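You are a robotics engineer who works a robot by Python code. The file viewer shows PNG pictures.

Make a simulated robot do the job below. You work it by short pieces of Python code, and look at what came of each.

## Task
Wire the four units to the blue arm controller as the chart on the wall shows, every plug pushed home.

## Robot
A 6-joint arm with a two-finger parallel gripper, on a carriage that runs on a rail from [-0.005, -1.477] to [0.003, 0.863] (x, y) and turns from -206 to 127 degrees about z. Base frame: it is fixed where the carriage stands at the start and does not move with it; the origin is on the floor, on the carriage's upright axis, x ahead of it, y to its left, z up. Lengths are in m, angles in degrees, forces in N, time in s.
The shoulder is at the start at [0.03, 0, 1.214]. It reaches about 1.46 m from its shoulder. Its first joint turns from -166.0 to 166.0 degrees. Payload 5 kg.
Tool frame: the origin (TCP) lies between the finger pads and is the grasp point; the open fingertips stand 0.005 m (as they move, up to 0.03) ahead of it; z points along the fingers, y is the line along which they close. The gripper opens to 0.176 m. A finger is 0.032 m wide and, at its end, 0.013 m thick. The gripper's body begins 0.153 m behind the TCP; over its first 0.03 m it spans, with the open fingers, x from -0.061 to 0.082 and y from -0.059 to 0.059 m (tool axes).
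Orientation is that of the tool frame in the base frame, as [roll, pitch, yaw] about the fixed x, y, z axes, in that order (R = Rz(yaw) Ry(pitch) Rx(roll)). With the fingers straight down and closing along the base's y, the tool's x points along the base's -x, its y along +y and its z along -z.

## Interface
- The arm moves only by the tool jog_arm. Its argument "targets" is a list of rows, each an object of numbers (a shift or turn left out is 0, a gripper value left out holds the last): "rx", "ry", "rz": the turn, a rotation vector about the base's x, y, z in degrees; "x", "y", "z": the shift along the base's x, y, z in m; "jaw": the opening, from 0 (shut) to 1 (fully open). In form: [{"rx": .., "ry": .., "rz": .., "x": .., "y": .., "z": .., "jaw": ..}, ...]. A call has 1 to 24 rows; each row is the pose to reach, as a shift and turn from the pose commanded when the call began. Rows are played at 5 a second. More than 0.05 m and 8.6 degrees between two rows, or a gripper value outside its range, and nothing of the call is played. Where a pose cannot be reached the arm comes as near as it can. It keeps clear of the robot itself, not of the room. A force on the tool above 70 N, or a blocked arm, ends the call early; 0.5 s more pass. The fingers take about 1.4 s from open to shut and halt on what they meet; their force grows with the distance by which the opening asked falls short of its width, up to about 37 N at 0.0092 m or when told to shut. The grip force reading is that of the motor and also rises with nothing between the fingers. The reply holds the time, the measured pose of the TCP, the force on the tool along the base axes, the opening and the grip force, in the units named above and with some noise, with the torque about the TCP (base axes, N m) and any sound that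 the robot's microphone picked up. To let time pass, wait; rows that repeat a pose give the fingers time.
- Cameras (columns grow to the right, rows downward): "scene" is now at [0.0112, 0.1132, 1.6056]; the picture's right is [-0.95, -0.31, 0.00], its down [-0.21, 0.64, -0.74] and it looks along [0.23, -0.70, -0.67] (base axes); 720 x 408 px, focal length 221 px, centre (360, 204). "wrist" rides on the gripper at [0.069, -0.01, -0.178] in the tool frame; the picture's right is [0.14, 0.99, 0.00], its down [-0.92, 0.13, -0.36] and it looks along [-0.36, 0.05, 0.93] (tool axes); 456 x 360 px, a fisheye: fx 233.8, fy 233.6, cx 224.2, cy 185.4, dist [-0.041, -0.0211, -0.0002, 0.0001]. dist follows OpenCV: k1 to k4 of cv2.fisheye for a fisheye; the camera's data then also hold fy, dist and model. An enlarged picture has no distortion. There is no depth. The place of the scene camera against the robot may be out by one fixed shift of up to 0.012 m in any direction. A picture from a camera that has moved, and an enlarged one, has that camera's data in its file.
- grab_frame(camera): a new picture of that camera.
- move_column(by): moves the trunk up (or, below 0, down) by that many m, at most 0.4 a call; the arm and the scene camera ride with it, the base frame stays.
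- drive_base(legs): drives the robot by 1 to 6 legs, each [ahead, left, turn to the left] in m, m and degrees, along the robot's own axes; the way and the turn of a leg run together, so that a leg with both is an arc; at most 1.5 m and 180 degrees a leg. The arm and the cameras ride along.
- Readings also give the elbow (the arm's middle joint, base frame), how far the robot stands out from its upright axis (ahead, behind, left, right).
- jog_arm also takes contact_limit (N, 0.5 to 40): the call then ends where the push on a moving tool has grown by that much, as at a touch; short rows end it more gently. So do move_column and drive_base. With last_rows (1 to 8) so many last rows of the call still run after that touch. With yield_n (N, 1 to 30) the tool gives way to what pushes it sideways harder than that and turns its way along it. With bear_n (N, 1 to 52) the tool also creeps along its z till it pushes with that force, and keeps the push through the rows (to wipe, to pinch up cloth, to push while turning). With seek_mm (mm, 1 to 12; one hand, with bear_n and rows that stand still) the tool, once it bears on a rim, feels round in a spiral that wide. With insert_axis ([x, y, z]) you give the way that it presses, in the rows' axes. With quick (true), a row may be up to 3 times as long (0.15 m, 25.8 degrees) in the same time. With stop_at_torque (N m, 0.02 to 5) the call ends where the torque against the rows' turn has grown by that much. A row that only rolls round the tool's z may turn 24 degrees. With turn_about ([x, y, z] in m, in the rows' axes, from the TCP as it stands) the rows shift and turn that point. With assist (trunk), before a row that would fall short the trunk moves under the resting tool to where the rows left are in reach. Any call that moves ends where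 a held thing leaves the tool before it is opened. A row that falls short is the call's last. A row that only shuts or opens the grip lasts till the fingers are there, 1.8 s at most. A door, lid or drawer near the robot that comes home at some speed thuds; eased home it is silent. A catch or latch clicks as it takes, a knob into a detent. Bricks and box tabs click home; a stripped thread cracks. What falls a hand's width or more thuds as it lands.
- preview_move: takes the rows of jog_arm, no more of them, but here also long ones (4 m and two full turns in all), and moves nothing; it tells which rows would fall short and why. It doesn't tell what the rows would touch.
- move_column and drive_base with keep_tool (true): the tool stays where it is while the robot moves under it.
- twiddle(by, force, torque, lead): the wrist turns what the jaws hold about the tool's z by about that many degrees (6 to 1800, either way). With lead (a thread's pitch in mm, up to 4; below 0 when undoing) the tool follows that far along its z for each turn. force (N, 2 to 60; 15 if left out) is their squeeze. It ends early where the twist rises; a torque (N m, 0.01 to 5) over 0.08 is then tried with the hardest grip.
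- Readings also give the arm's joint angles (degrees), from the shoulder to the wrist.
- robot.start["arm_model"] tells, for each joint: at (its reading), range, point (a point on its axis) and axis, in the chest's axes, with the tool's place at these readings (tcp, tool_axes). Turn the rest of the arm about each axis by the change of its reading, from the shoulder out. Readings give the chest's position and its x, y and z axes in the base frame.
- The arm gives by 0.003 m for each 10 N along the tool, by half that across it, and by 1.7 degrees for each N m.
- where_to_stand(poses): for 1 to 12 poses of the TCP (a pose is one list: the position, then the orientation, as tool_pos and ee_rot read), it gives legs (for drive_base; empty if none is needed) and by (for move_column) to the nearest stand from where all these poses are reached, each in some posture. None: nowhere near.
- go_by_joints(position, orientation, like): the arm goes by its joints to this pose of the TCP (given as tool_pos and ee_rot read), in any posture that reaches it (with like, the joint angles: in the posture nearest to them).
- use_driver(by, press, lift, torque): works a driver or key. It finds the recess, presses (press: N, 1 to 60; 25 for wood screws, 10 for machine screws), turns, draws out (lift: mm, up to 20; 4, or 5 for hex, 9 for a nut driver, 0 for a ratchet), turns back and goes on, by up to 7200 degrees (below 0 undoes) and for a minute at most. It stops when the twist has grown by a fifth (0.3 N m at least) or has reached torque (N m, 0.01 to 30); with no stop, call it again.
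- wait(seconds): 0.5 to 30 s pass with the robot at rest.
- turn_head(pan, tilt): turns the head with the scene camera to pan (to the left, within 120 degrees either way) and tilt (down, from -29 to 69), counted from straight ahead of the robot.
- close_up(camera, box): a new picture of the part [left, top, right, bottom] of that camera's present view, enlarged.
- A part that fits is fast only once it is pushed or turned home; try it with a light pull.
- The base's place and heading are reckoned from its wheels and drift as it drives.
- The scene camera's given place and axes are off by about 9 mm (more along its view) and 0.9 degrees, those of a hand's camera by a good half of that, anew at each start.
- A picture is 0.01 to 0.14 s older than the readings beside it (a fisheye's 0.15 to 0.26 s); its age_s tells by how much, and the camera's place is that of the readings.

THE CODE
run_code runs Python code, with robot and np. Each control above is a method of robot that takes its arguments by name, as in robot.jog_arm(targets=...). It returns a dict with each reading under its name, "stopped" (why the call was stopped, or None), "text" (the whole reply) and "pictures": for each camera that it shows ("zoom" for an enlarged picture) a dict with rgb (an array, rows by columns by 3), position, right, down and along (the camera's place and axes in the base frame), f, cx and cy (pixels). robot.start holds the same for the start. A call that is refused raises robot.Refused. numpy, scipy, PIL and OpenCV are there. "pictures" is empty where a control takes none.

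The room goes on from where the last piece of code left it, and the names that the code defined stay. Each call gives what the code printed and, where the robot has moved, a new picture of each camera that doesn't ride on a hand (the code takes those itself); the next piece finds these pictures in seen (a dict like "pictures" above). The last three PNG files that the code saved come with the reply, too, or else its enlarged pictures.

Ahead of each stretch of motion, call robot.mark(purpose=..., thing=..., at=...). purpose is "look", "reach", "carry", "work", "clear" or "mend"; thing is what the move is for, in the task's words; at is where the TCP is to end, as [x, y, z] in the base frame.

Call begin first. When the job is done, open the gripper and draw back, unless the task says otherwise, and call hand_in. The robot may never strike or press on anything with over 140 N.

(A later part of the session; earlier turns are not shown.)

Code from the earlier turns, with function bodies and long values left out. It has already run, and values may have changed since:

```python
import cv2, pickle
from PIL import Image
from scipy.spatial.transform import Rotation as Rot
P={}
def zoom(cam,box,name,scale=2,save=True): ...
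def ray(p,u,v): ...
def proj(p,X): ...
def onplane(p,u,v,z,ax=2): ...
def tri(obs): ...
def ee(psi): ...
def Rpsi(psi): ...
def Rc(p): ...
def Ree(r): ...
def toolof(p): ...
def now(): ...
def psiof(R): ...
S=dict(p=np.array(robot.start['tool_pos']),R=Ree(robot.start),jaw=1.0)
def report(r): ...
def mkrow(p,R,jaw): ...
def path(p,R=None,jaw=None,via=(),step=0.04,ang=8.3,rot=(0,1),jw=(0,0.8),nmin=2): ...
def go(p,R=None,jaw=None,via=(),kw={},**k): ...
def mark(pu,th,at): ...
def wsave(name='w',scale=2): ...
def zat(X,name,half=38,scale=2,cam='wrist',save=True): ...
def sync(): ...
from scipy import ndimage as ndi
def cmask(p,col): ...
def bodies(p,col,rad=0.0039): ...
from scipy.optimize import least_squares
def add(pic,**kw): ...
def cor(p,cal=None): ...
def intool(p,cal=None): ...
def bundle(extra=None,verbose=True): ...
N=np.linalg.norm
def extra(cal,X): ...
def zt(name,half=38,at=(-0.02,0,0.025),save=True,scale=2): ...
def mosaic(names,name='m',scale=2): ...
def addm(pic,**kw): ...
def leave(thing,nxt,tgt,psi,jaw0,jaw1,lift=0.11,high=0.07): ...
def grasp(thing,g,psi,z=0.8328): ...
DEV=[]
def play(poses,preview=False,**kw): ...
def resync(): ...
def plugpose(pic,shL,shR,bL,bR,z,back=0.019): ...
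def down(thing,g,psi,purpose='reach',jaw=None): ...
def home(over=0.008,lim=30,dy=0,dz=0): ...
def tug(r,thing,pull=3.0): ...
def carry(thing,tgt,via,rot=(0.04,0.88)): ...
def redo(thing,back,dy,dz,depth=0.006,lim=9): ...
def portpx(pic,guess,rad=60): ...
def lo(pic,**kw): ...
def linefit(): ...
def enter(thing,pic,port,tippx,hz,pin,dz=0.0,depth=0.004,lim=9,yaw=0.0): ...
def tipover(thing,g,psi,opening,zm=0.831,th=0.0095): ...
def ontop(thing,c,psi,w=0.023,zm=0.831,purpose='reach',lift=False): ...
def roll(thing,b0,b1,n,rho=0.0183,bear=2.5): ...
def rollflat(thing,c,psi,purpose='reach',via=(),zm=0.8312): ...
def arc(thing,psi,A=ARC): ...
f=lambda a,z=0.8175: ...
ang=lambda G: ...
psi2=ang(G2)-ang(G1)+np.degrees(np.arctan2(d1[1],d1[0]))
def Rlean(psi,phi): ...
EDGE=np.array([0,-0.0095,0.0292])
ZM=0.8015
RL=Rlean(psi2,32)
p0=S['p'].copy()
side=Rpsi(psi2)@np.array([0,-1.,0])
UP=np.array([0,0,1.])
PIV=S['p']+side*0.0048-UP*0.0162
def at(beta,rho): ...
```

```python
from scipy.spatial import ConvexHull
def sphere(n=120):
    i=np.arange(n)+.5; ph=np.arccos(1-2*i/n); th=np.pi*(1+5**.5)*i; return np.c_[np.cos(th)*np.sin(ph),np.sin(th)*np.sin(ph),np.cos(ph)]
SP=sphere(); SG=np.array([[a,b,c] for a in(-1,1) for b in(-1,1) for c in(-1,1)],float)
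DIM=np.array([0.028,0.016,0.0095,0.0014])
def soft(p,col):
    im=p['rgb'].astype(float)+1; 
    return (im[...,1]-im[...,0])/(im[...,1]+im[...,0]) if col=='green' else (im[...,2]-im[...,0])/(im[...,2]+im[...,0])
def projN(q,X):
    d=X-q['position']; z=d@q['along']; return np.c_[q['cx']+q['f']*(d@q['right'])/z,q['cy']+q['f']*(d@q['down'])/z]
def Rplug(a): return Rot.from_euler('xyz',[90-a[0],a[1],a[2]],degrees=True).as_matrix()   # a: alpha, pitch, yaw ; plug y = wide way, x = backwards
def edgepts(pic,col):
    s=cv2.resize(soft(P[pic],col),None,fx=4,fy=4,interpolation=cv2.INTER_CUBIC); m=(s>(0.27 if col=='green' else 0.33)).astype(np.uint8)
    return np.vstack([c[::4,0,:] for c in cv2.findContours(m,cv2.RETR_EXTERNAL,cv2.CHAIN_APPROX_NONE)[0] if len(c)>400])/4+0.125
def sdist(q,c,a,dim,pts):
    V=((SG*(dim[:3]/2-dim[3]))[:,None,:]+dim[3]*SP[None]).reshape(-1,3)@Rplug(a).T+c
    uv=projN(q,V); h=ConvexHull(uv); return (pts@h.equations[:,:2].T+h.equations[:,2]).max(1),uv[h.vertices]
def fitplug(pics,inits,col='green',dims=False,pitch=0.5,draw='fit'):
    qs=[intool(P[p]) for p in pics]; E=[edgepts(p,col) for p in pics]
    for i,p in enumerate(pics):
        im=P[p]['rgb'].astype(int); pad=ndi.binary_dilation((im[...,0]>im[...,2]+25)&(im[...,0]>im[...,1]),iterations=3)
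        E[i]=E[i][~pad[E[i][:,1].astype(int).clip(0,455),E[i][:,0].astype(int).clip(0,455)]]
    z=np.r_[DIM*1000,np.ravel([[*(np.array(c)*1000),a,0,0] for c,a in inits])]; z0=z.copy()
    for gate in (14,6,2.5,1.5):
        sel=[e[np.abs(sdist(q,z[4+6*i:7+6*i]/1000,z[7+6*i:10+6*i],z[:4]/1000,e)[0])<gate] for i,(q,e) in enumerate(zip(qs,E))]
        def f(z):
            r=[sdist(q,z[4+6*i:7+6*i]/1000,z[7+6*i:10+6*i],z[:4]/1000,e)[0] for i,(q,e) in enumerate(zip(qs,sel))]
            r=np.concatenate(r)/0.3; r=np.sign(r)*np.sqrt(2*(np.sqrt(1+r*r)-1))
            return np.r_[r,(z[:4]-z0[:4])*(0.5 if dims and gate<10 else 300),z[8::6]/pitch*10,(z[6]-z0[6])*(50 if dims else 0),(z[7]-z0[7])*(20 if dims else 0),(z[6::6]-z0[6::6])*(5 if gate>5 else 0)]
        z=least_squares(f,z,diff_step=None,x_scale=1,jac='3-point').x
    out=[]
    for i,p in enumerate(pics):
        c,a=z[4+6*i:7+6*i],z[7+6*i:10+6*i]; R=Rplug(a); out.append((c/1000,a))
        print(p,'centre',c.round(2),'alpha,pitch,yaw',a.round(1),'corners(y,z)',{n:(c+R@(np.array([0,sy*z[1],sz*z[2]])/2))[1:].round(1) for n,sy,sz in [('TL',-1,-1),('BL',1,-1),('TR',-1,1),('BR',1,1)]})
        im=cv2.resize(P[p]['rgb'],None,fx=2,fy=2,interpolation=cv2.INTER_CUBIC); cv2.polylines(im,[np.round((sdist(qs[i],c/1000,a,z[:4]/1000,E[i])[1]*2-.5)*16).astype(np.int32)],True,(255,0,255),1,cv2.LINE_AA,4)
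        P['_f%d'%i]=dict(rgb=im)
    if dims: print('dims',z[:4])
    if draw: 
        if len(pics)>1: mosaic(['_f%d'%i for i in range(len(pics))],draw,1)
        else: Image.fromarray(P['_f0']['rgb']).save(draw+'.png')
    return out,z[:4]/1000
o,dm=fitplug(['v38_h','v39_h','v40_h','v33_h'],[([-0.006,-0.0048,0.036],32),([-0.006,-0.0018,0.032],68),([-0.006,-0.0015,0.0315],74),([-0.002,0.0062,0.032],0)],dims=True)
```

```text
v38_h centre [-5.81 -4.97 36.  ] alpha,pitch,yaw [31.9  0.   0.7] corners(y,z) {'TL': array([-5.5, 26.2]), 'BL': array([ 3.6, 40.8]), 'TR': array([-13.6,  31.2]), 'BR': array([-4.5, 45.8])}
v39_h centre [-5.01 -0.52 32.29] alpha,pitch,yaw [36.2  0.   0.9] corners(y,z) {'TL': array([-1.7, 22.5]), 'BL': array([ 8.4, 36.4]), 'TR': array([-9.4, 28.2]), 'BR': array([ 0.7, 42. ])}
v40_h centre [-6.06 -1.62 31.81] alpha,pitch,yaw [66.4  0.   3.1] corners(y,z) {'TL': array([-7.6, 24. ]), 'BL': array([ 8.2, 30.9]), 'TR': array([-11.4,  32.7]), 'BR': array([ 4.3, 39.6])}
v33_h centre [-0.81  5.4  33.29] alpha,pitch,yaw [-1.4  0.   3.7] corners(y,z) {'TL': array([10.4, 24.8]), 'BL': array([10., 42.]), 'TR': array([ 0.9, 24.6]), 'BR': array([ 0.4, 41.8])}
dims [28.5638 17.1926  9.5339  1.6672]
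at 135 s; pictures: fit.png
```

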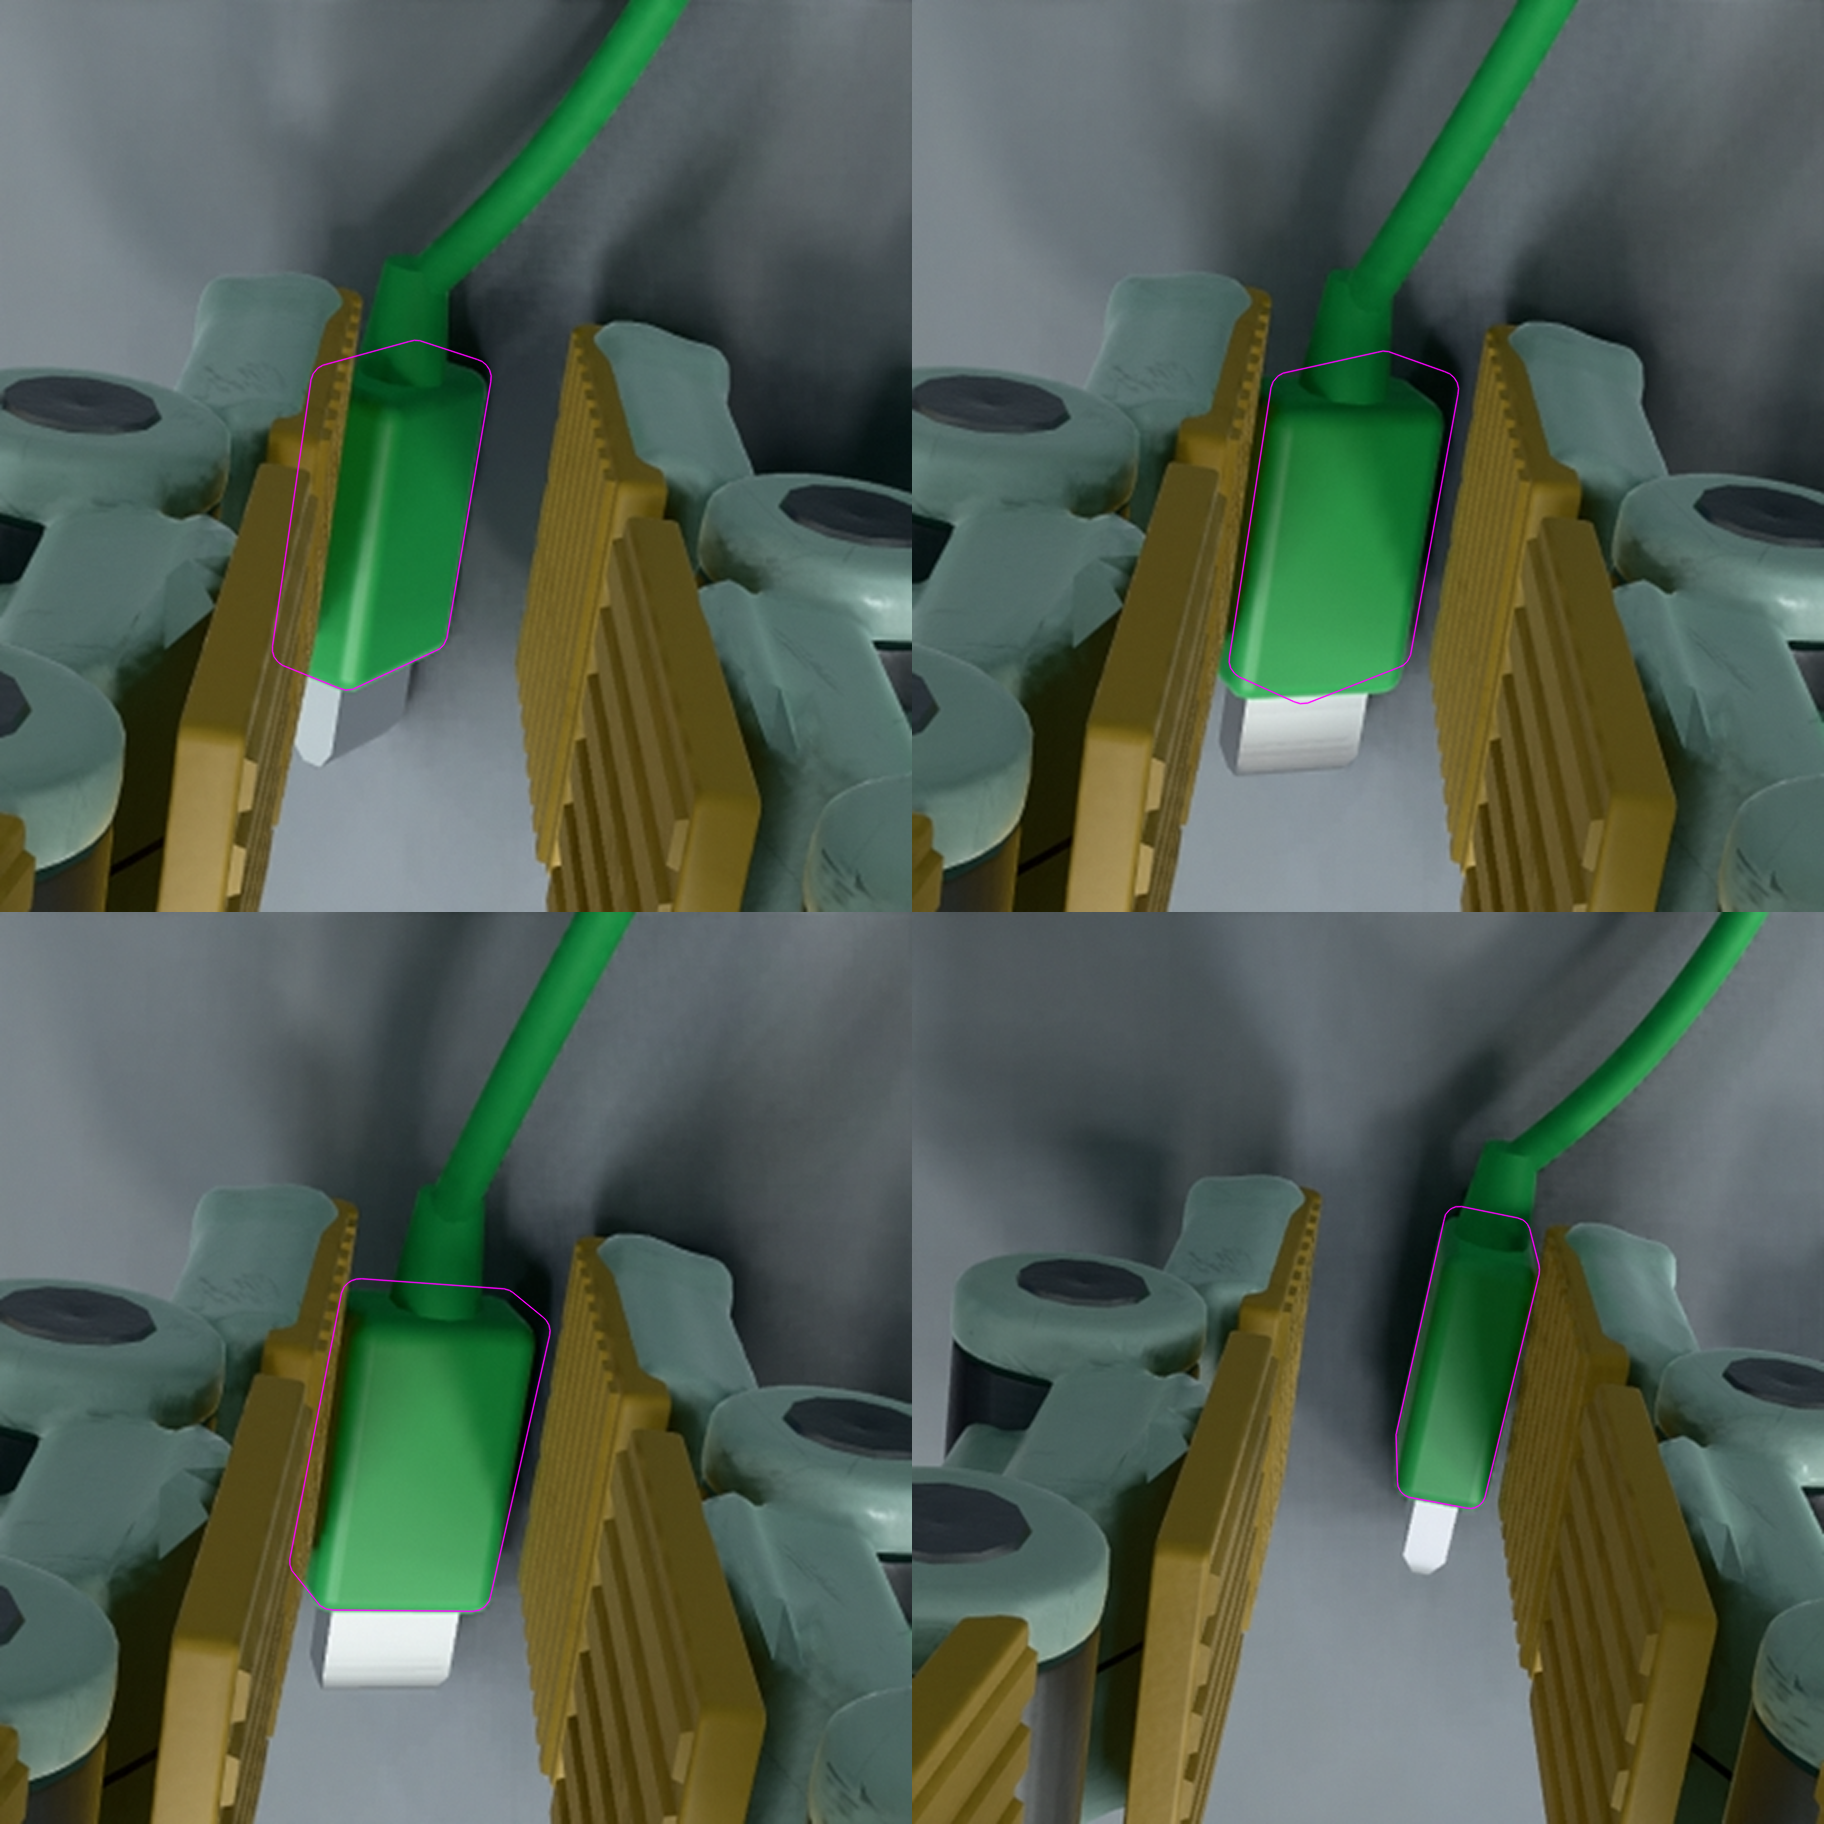

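```python
def edgeline(pic,a,b,w=3.5):
    im=P[pic]['rgb'].astype(float); a=np.array(a)%912/2.; b=np.array(b)%912/2.; d=(b-a)/N(b-a); n=np.array([-d[1],d[0]]); s=np.arange(-w,w+.01,0.25); pts=[]
    for t in np.linspace(0,1,40):
        c=a+(b-a)*t; xy=c[None]+s[:,None]*n
        v=np.array([ndi.map_coordinates(im[...,k],[xy[:,1]-.5,xy[:,0]-.5],order=1) for k in range(3)])
        g=N(np.diff(v,axis=1),axis=0); g=np.clip(g-0.4*g.max(),0,None); pts.append(c+n*((s[1:]+s[:-1])/2@g)/g.sum())
    pts=np.array(pts); m=pts.mean(0); u=np.linalg.svd(pts-m)[2][0]; L=N(b-a)/2
    q=intool(P[pic]); r1,r2=ray(q,*(m-u*L))[1],ray(q,*(m+u*L))[1]; nn=np.cross(r1,r2); return nn/N(nn),m*2
def tilt(pic,sideedge,*fronts):
    ns,m=edgeline(pic,*sideedge); ax=np.cross(ns,[0,0,1]); ax/=N(ax); ax*=np.sign(ax[0]); out=[]
    for fr in fronts:
        nf,_=edgeline(pic,*fr); w=np.cross(nf,ax); w*=np.sign(w[1])/N(w); out.append(90-np.degrees(np.arcsin(w[2])))
    print(pic,'yaw %.1f'%np.degrees(np.arctan2(ax[1],ax[0])),'alpha',np.round(out,1),'side y',onplane(intool(P[pic]),*(m/2),0.029)[1].round(4))
tilt('v38_h',((483,410),(449,630)),((360,687),(435,652)))
tilt('v39_h',((526,440),(493,660)),((340,696),(450,693)),((335,773),(430,768)))
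tilt('v40_h',((532,445),(498,665)),((340,699),(450,700)),((335,774),(432,772)))
```

```text
v38_h yaw 0.3 alpha [31.9] side y 0.0023
v39_h yaw 0.6 alpha [63.7 64.6] side y 0.0065
v40_h yaw 0.6 alpha [71.6 73.1] side y 0.0069
at 135 s; pictures: none, as the robot has not moved
```

```python
r=robot.wait(seconds=0.5); report(r)
zt('v41_h',half=40,at=(0.0,0,0.04),save=False)
tilt('v41_h',((532,445),(498,665)),((340,699),(450,700)),((335,774),(432,772)))
```

```text
t 135.5 stop None pos [0.4852, -0.5353, 0.835] [-147.9, 0.3, -94.6] F [0.9, -0.5, 5.3] T [-0.04, -0.08, -0.03] open 0.0186 1.8
   cam-tool [ 0.4847 -0.5345  0.8341] psi 85.63 z [ 0.5307 -0.0348 -0.8468] cmd [ 0.4857 -0.5349  0.8343] J [-65.5, 53.3, 0.0, 114.0, -88.7, 30.0, 66.0]
   > mean force: [0.61, -0.57, 6.65]
v41_h yaw 0.8 alpha [73.2 69.7] side y 0.0071
at 136 s; pictures: scene, 550_zoom.png
```

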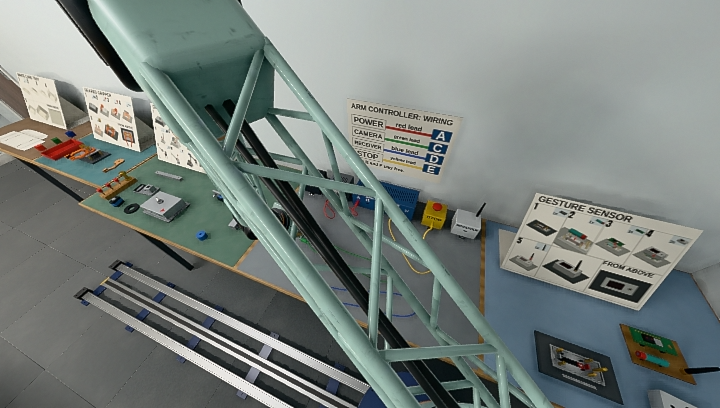

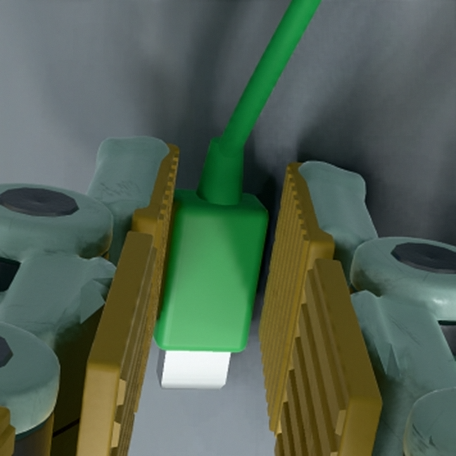

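```python
PE=PIV+RL@EDGE   # pivot, as place of the pad edge
def pose(beta,rho,phi,w=0.019,psi=None):
    R=Rlean(psi2,phi); b=np.radians(beta); return (PE+rho*(side*np.sin(b)+UP*np.cos(b))-R@EDGE,R,w/0.176)
r=play([pose(36,0.0147,30.7),pose(40,0.0146,29.2),pose(44,0.0145,27.8)])
zt('v42_h',half=40,at=(0.0,0,0.04))
```

```text
t 136.5 stop None pos [0.4886, -0.536, 0.8337] [-152.2, 0.0, -94.3] F [-0.4, -0.4, 6.6] T [0.07, -0.02, -0.02] open 0.0181 0.0
   cam-tool [ 0.4883 -0.534   0.8352] psi 85.81 z [ 0.4666 -0.0312 -0.8839] cmd [ 0.4891 -0.5352  0.8339] J [-63.5, 52.5, 0.0, 113.0, -83.0, 25.8, 58.2]
   > joints allow a turn about the tool's z of: [110.0, -230.0]
at 137 s; pictures: scene, v42_h.png
```

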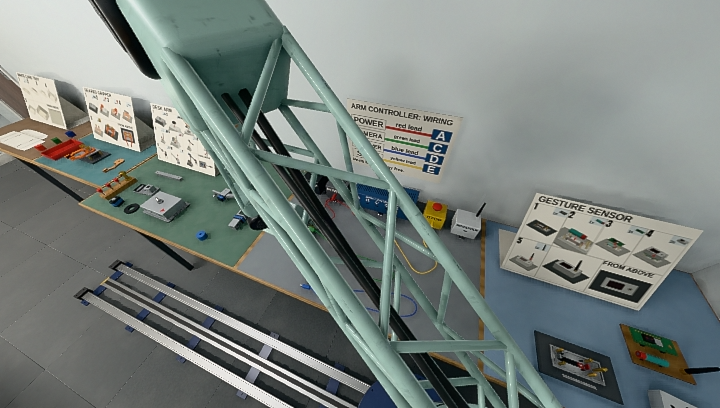

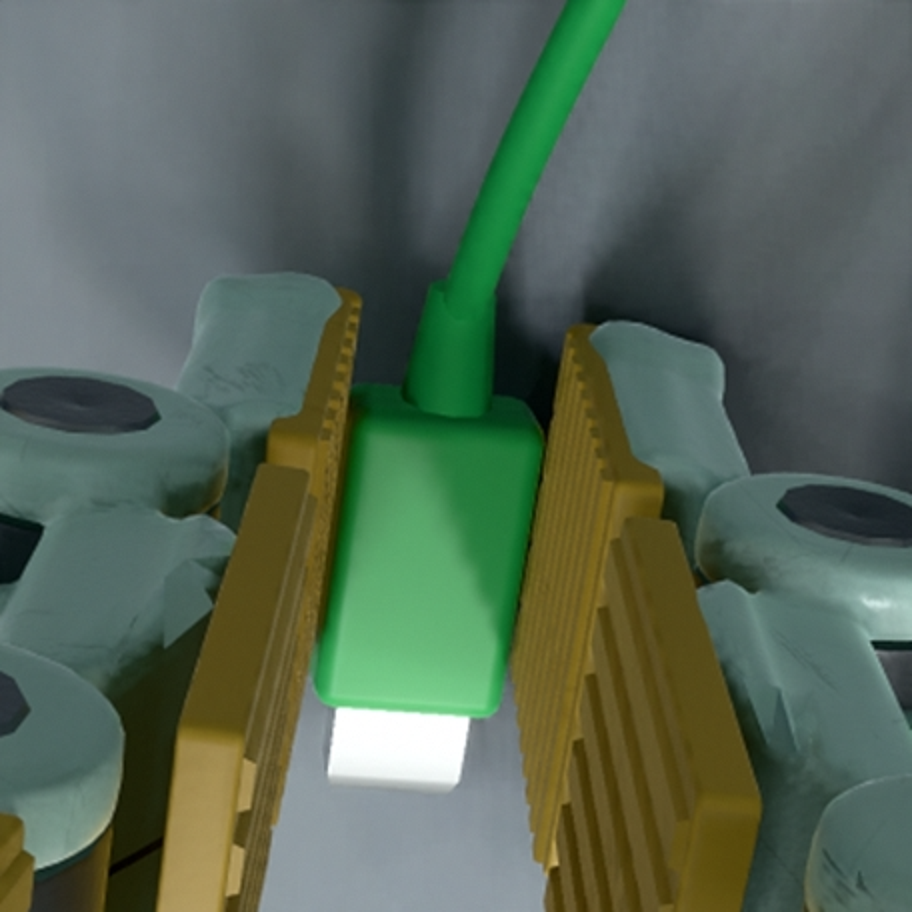

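```python
tilt('v42_h',((539,460),(506,680)),((345,708),(460,716)),((342,784),(440,791)))
r=play([(S['p'],S['R'],0.014/0.176)])
zt('v43_h',half=40,at=(0.0,0,0.04),save=False)
# the plug's low edge in the tool frame, and where it is commanded now
BR=np.array([0,0.0076,0.0352]); c=S['p']+S['R']@BR; print(c)
c1=c.copy(); c1[2]=ZM-0.0035
qq=[]
for i,phi in enumerate((23,17,11,5,0)):
    R=Rlean(psi2,phi); qq.append((c+(c1-c)*(i+1)/5-R@BR,R,S['jaw']))
mark('work','green lead',qq[-1][0])
if r['opening']>0.0152: r=play(qq)
zt('v44_h',half=40,at=(0.0,0,0.04),save=False); mosaic(['v43_h','v44_h']); zat([0.505,-0.54,0.81],'sc',half=20,cam='scene')
```

```text
v42_h yaw 0.3 alpha [80.8 81.4] side y 0.0081
t 137.1 stop None pos [0.4888, -0.536, 0.8336] [-152.2, 0.1, -94.3] F [-2.3, -0.1, 6.5] T [-0.04, 0.04, 0.0] open 0.0178 10.7
   cam-tool [ 0.4885 -0.5339  0.8352] psi 85.80 z [ 0.4666 -0.0314 -0.8839] cmd [ 0.4891 -0.5352  0.8339] J [-63.5, 52.6, 0.0, 113.0, -83.0, 25.8, 58.2]
   > mean force: [-1.3, -0.08, 5.57]
   > joints allow a turn about the tool's z of: [110.0, -230.0]
[ 0.4988 -0.5359  0.7992]
t 138.8 stop None pos [0.5062, -0.5368, 0.8339] [179.9, -0.1, -94.4] F [0.0, -0.8, 4.3] T [-0.02, 0.11, 0.02] open 0.0172 10.0
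   cam-tool [ 0.5054 -0.5368  0.8329] psi 85.60 z [-0.0022  0.0031 -1.    ] cmd [ 0.5064 -0.5365  0.8332] J [-51.7, 52.7, 0.0, 102.1, 0.2, 25.4, -33.4]
   > joints allow a turn about the tool's z of: [200.0, -140.0]
at 139 s; pictures: scene, m.png, sc.png
```

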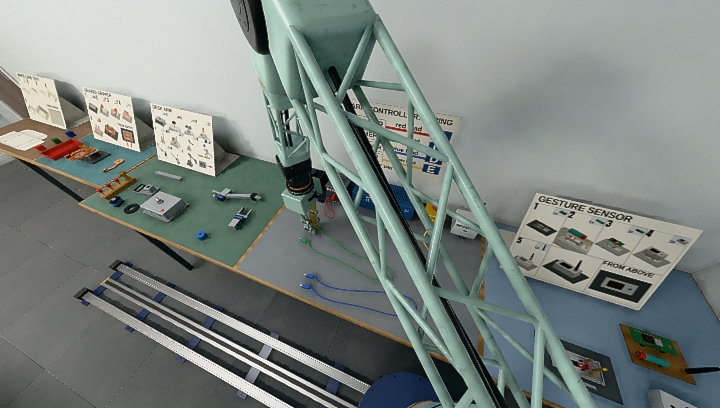

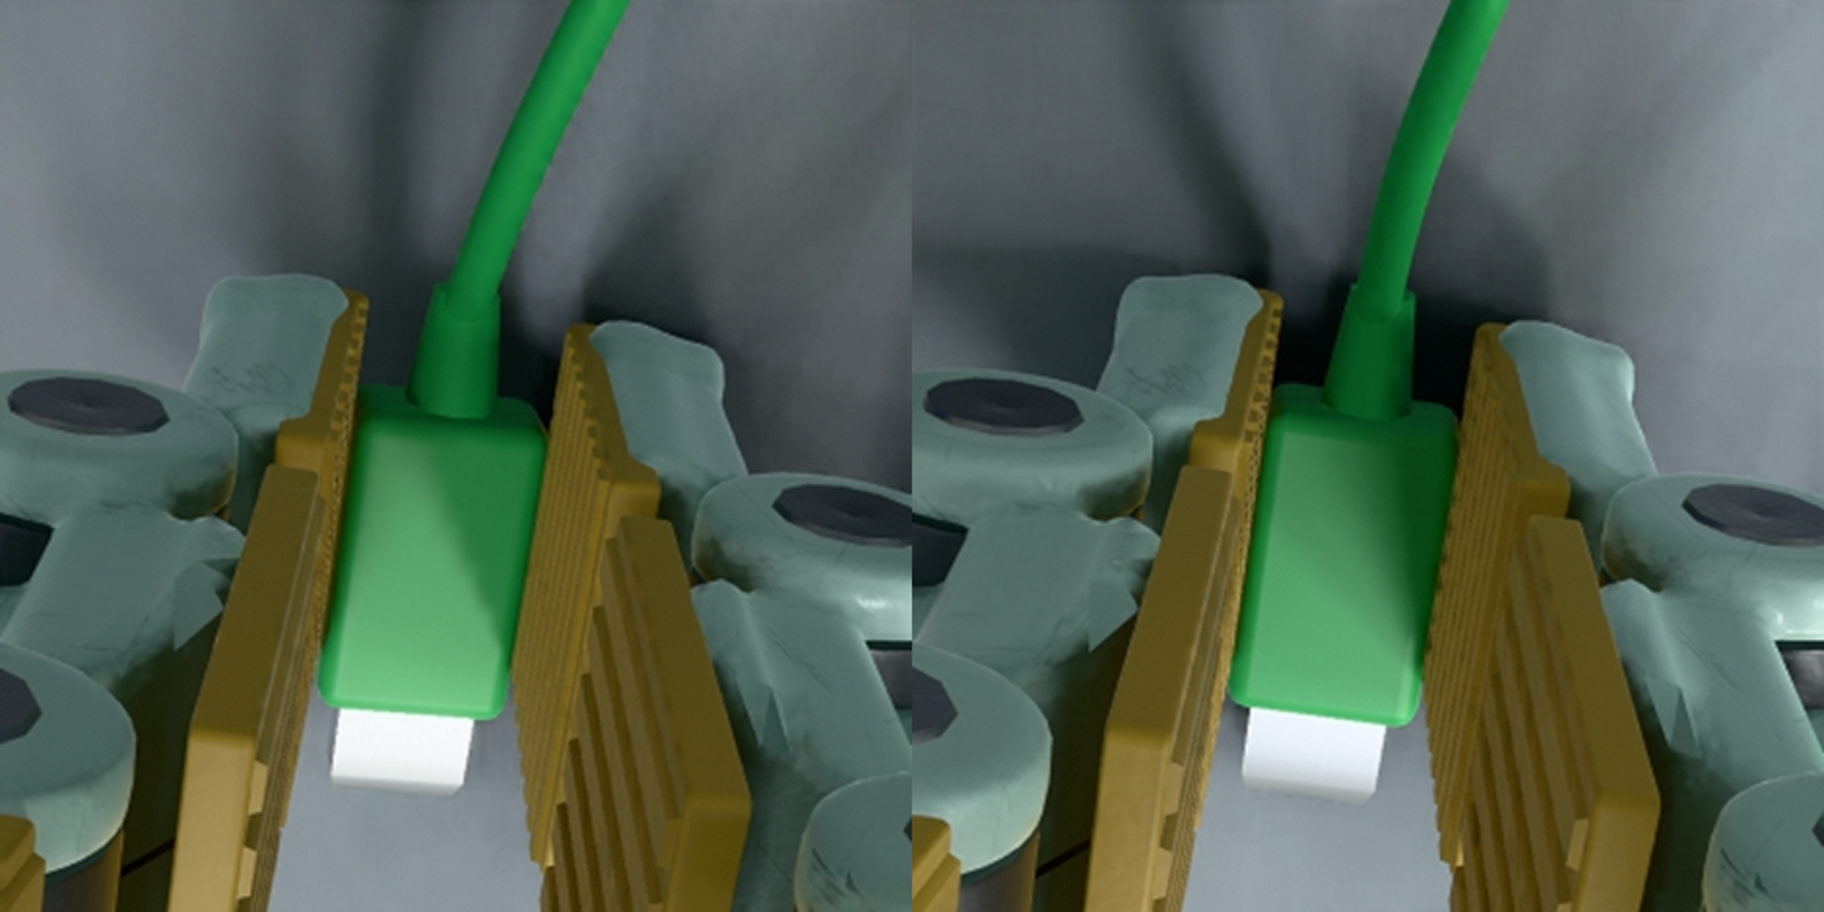

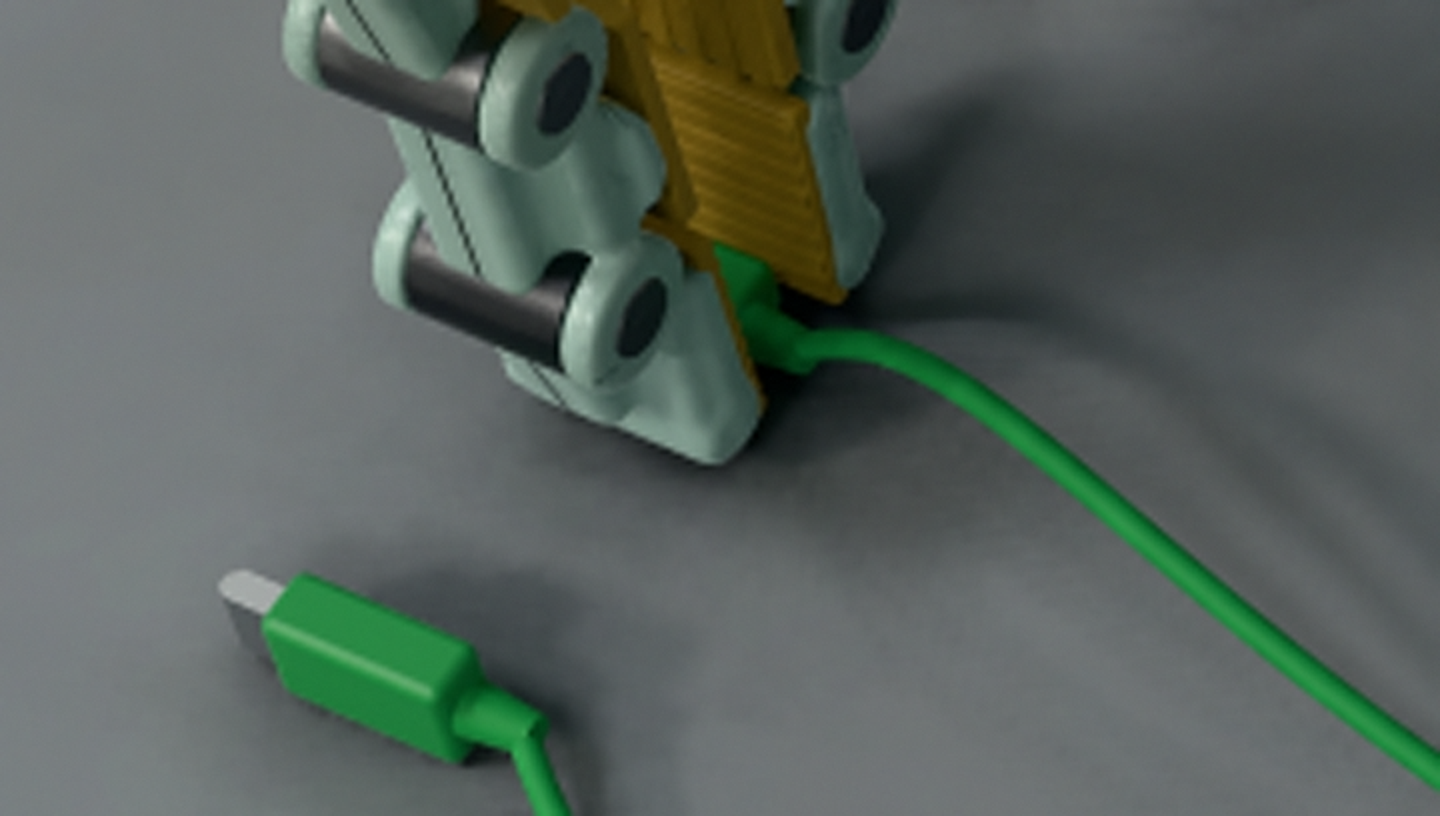

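```python
tilt('v44_h',((1452,460),(1421,680)),((1255,710),(1385,723)),((1255,788),(1360,801)))
p0=S['p'].copy(); z=lambda h:np.array([p0[0],p0[1],h])
r=play([(z(0.8305),S['R'],S['jaw']),(z(0.828),S['R'],S['jaw']),(z(0.8265),S['R'],S['jaw'])])
r=play([(z(0.8295),S['R'],0.05),(z(0.8295),S['R'],0)])
zt('v45_h',half=40,at=(0.0,0,0.04)); zat([0.505,-0.54,0.81],'sc',half=20,cam='scene')
```

```text
v44_h yaw -0.1 alpha [90.7 88.9] side y 0.0083
t 139.6 stop None pos [0.5054, -0.5375, 0.8307] [179.9, 0.4, -94.6] F [-1.1, 0.2, 12.5] T [-0.01, 0.05, 0.01] open 0.0172 10.7
   cam-tool [ 0.5051 -0.5357  0.8311] psi 85.52 z [ 0.0003  0.0095 -1.    ] cmd [ 0.5064 -0.5365  0.8265] J [-51.7, 52.8, 0.0, 102.3, 0.5, 24.6, -33.6]
   > joints allow a turn about the tool's z of: [200.0, -140.0]
t 140.3 stop None pos [0.5055, -0.5376, 0.8306] [-180.0, 0.3, -94.6] F [-1.6, 1.7, 4.6] T [0.01, 0.0, 0.02] open 0.0167 32.0
   cam-tool [ 0.5053 -0.5358  0.8311] psi 85.50 z [-0.0003  0.0095 -1.    ] cmd [ 0.5064 -0.5365  0.8295] J [-51.6, 52.8, 0.0, 102.3, 0.5, 24.6, -33.6]
   > joints allow a turn about the tool's z of: [200.0, -140.0]
at 140 s; pictures: scene, v45_h.png, sc.png
```

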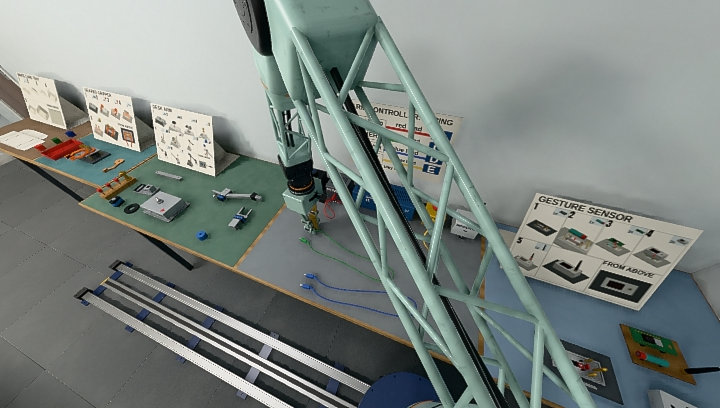

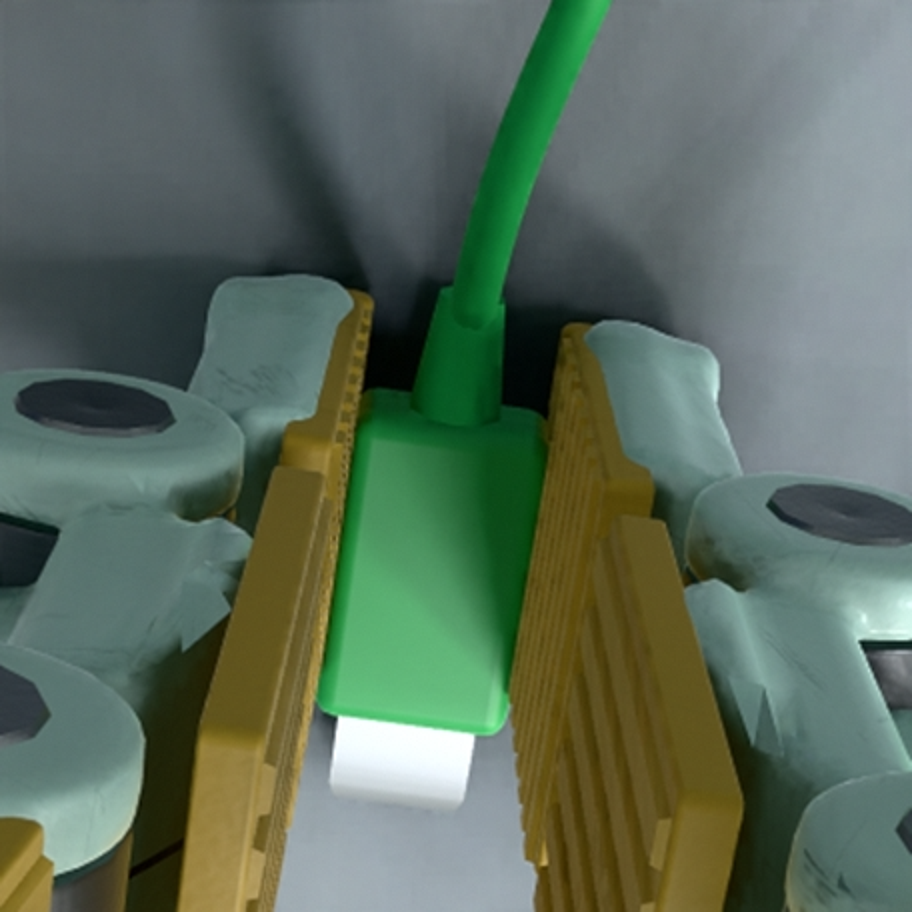

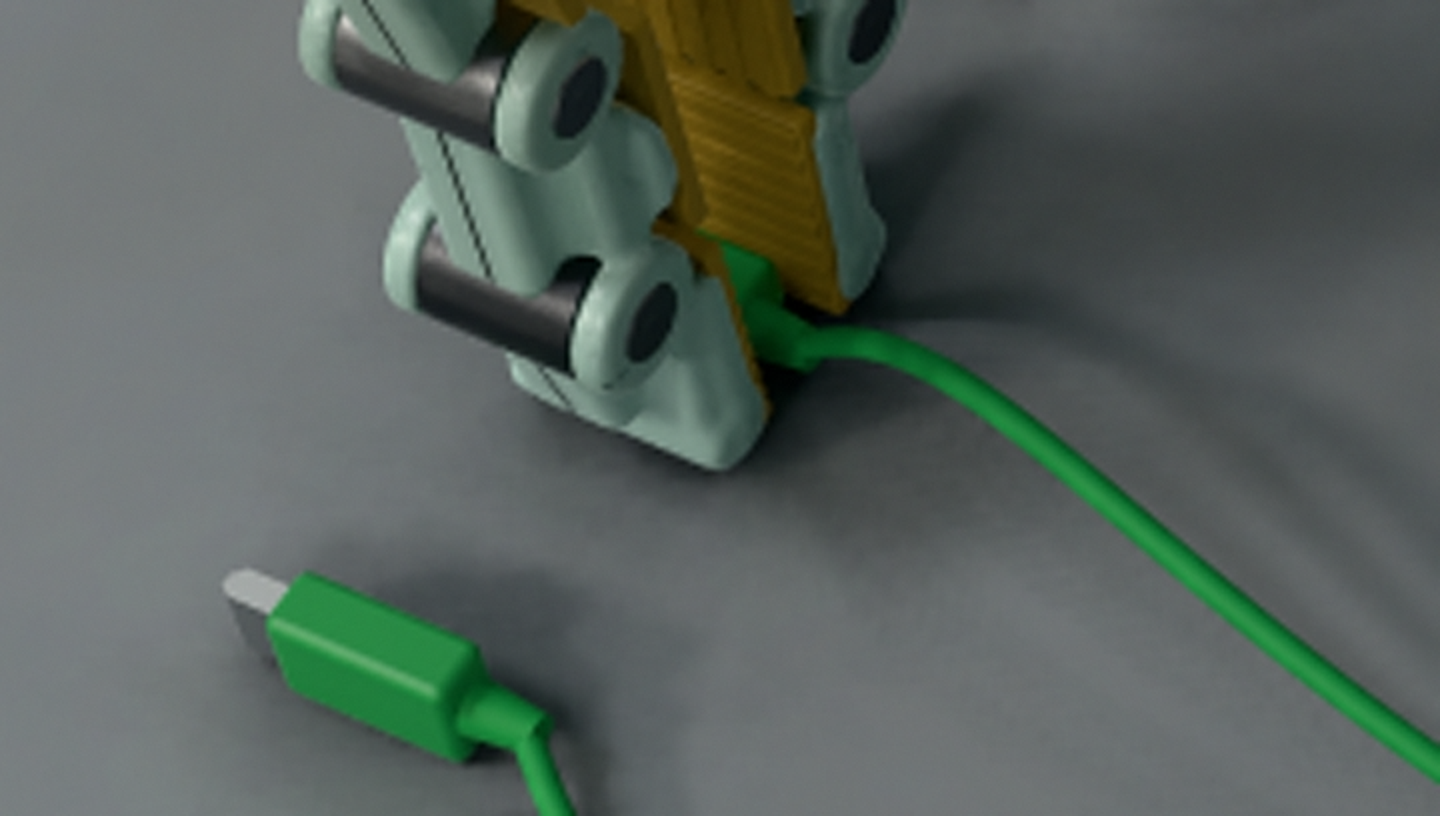

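```python
hzf=0.026
tip=onplane(intool(P['v45_h']),397/2,804/2,hzf-0.001); print(tip,onplane(intool(P['v45_h']),410/2,726/2,hzf-0.004))
S['p'][2]=S['p'][2]; DEV.clear()
tgt=np.array([0.6977+tip[0]-0.008,-0.757,0.8658])
carry('green lead',tgt,[tgt+[-0.10,0.02,0.04]])
zt('v46_h',half=22,at=(-0.03,0,0.025),save=False)
zat([0.6975,-0.89,0.84],'v46_F',half=22,save=False); zat([0.699,-0.424,0.84],'v46_CAM',half=16,save=False); zat([0.696,-1.134,0.84],'v46_RC',half=14,save=False)
mosaic(['v46_F','v46_h','v46_RC','v46_CAM']); wsave('v46')
```

```text
[-0.0291 -0.0001  0.025 ] [-0.02   -0.0002  0.022 ]
t 144.2 stop None pos [0.6604, -0.7575, 0.8639] [180.0, 0.2, 179.9] F [0.5, -0.7, -1.0] T [0.06, -0.1, -0.01] open 0.0174 31.9
   cam-tool [ 0.6612 -0.7558  0.8633] psi 0.07 z [ 0.0062 -0.0001 -1.    ] cmd [ 0.6606 -0.757   0.8658] J [-31.8, 48.8, 0.0, 107.5, -0.2, 23.6, 32.6]
   > joints allow a turn about the tool's z of: [140.0, -200.0]
at 144 s; pictures: scene, m.png, v46.png
```

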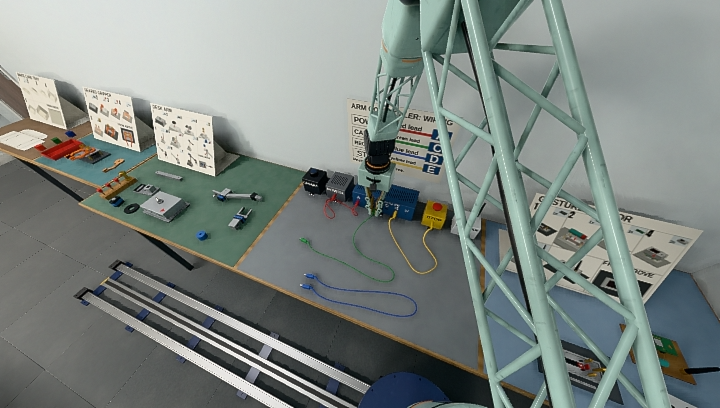

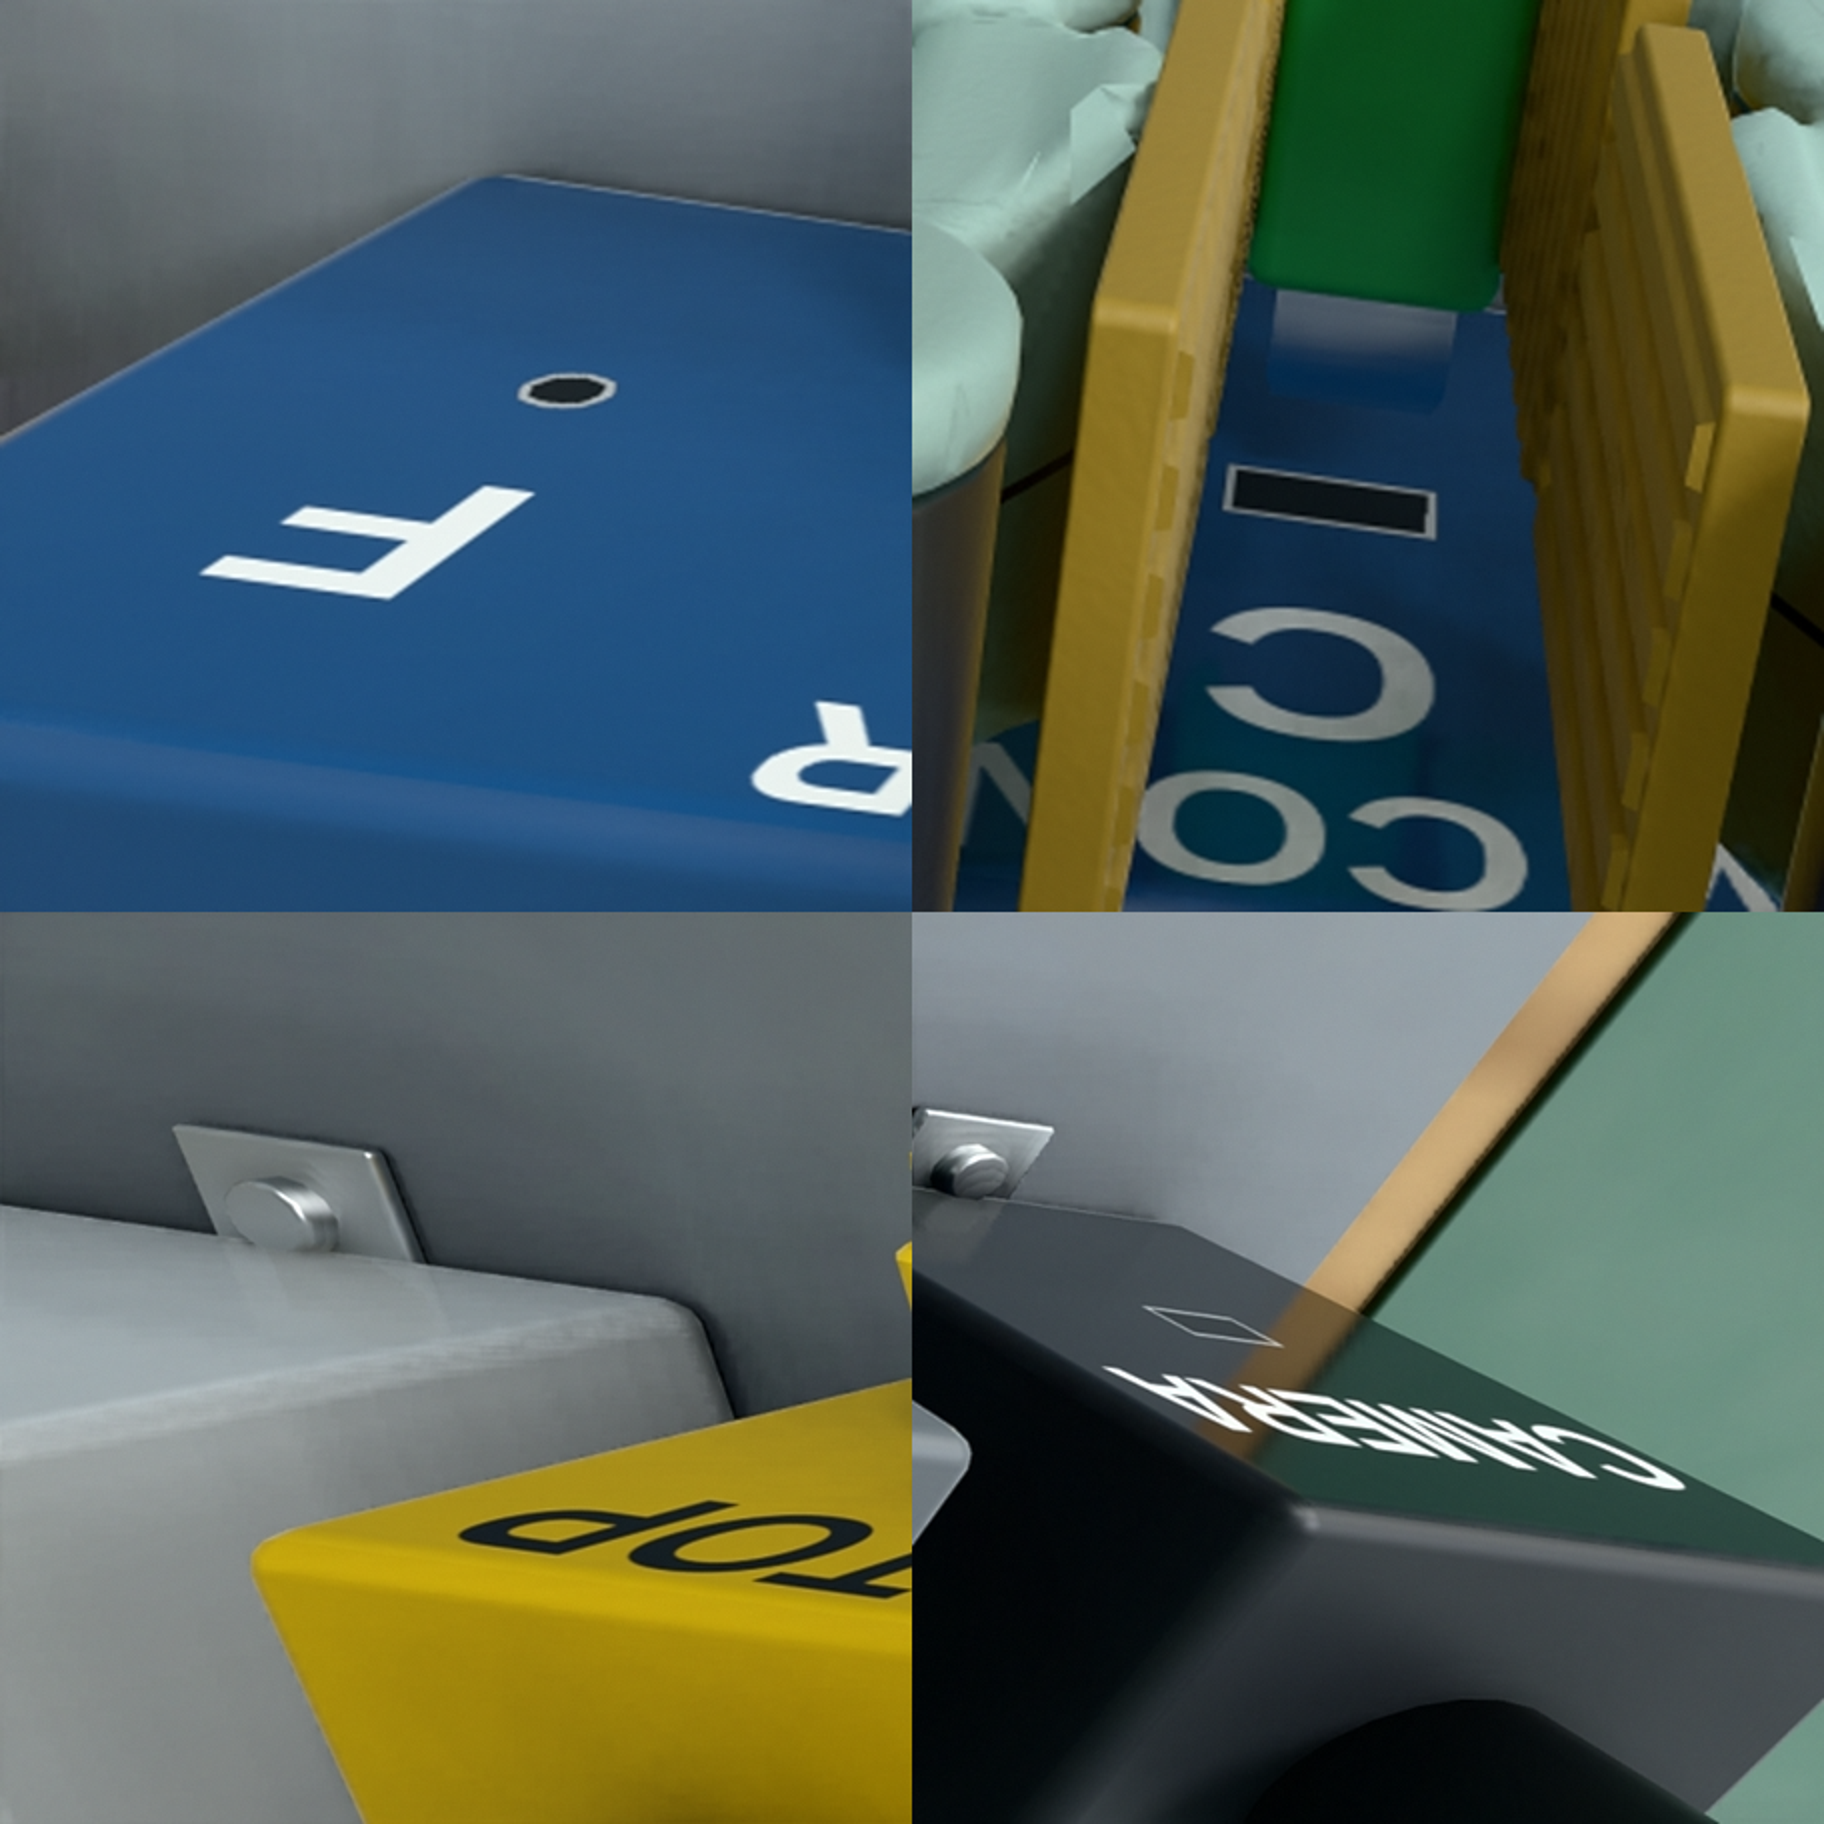

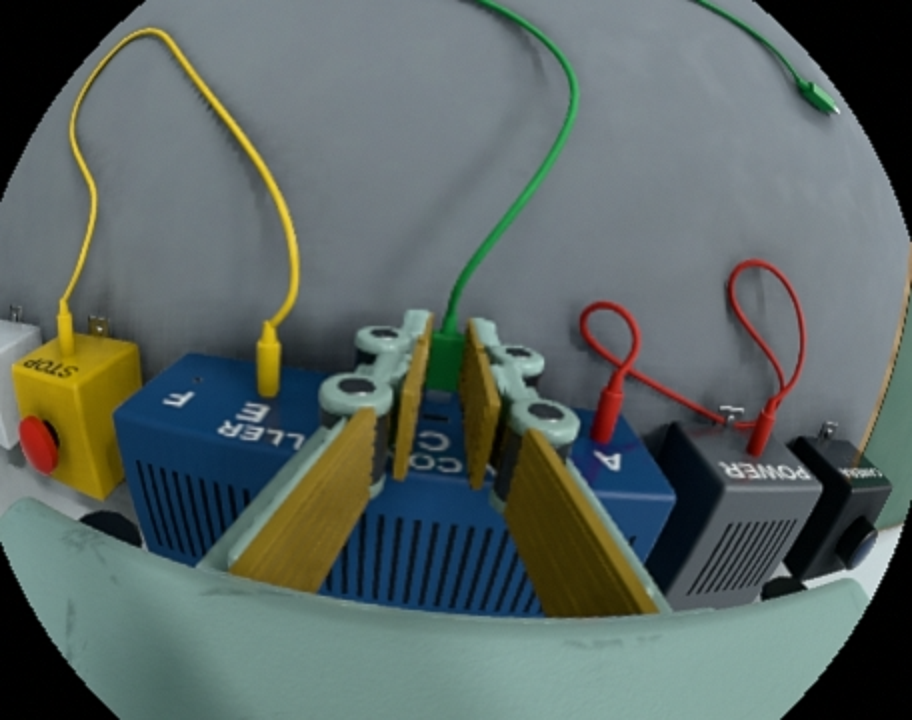

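```python
lo('v46_h',C=(1331,501.5)); lo('v46_F',F=(566.5,391)); lo('v46_CAM',CAM=(1212.5,1326))
LF=linefit()
Image.fromarray(np.clip(P['v46_h']['rgb'][130:290,130:300]*1.7,0,255).astype(np.uint8)).resize((1190,1120),Image.BICUBIC).save('e.png')
```

```text
{'CAM': np.float64(0.2442), 'PW': np.float64(0.1147), 'RC': np.float64(-0.4642), 'ST': np.float64(-0.3346)} rms 0.20550402287780908
v22 [-0.0301  0.3343  0.0248 -0.0024  0.0007] sd z 0.00095
v26 [-0.0433  0.1766  0.0255 -0.0074 -0.0017] sd z 0.00032
v46 [-0.0361  0.0873  0.024  -0.0053 -0.0037] sd z 0.00024
v5 [-0.0559 -0.0015  0.0222 -0.0023 -0.0001] sd z 0.00036
at 144 s; pictures: e.png
```

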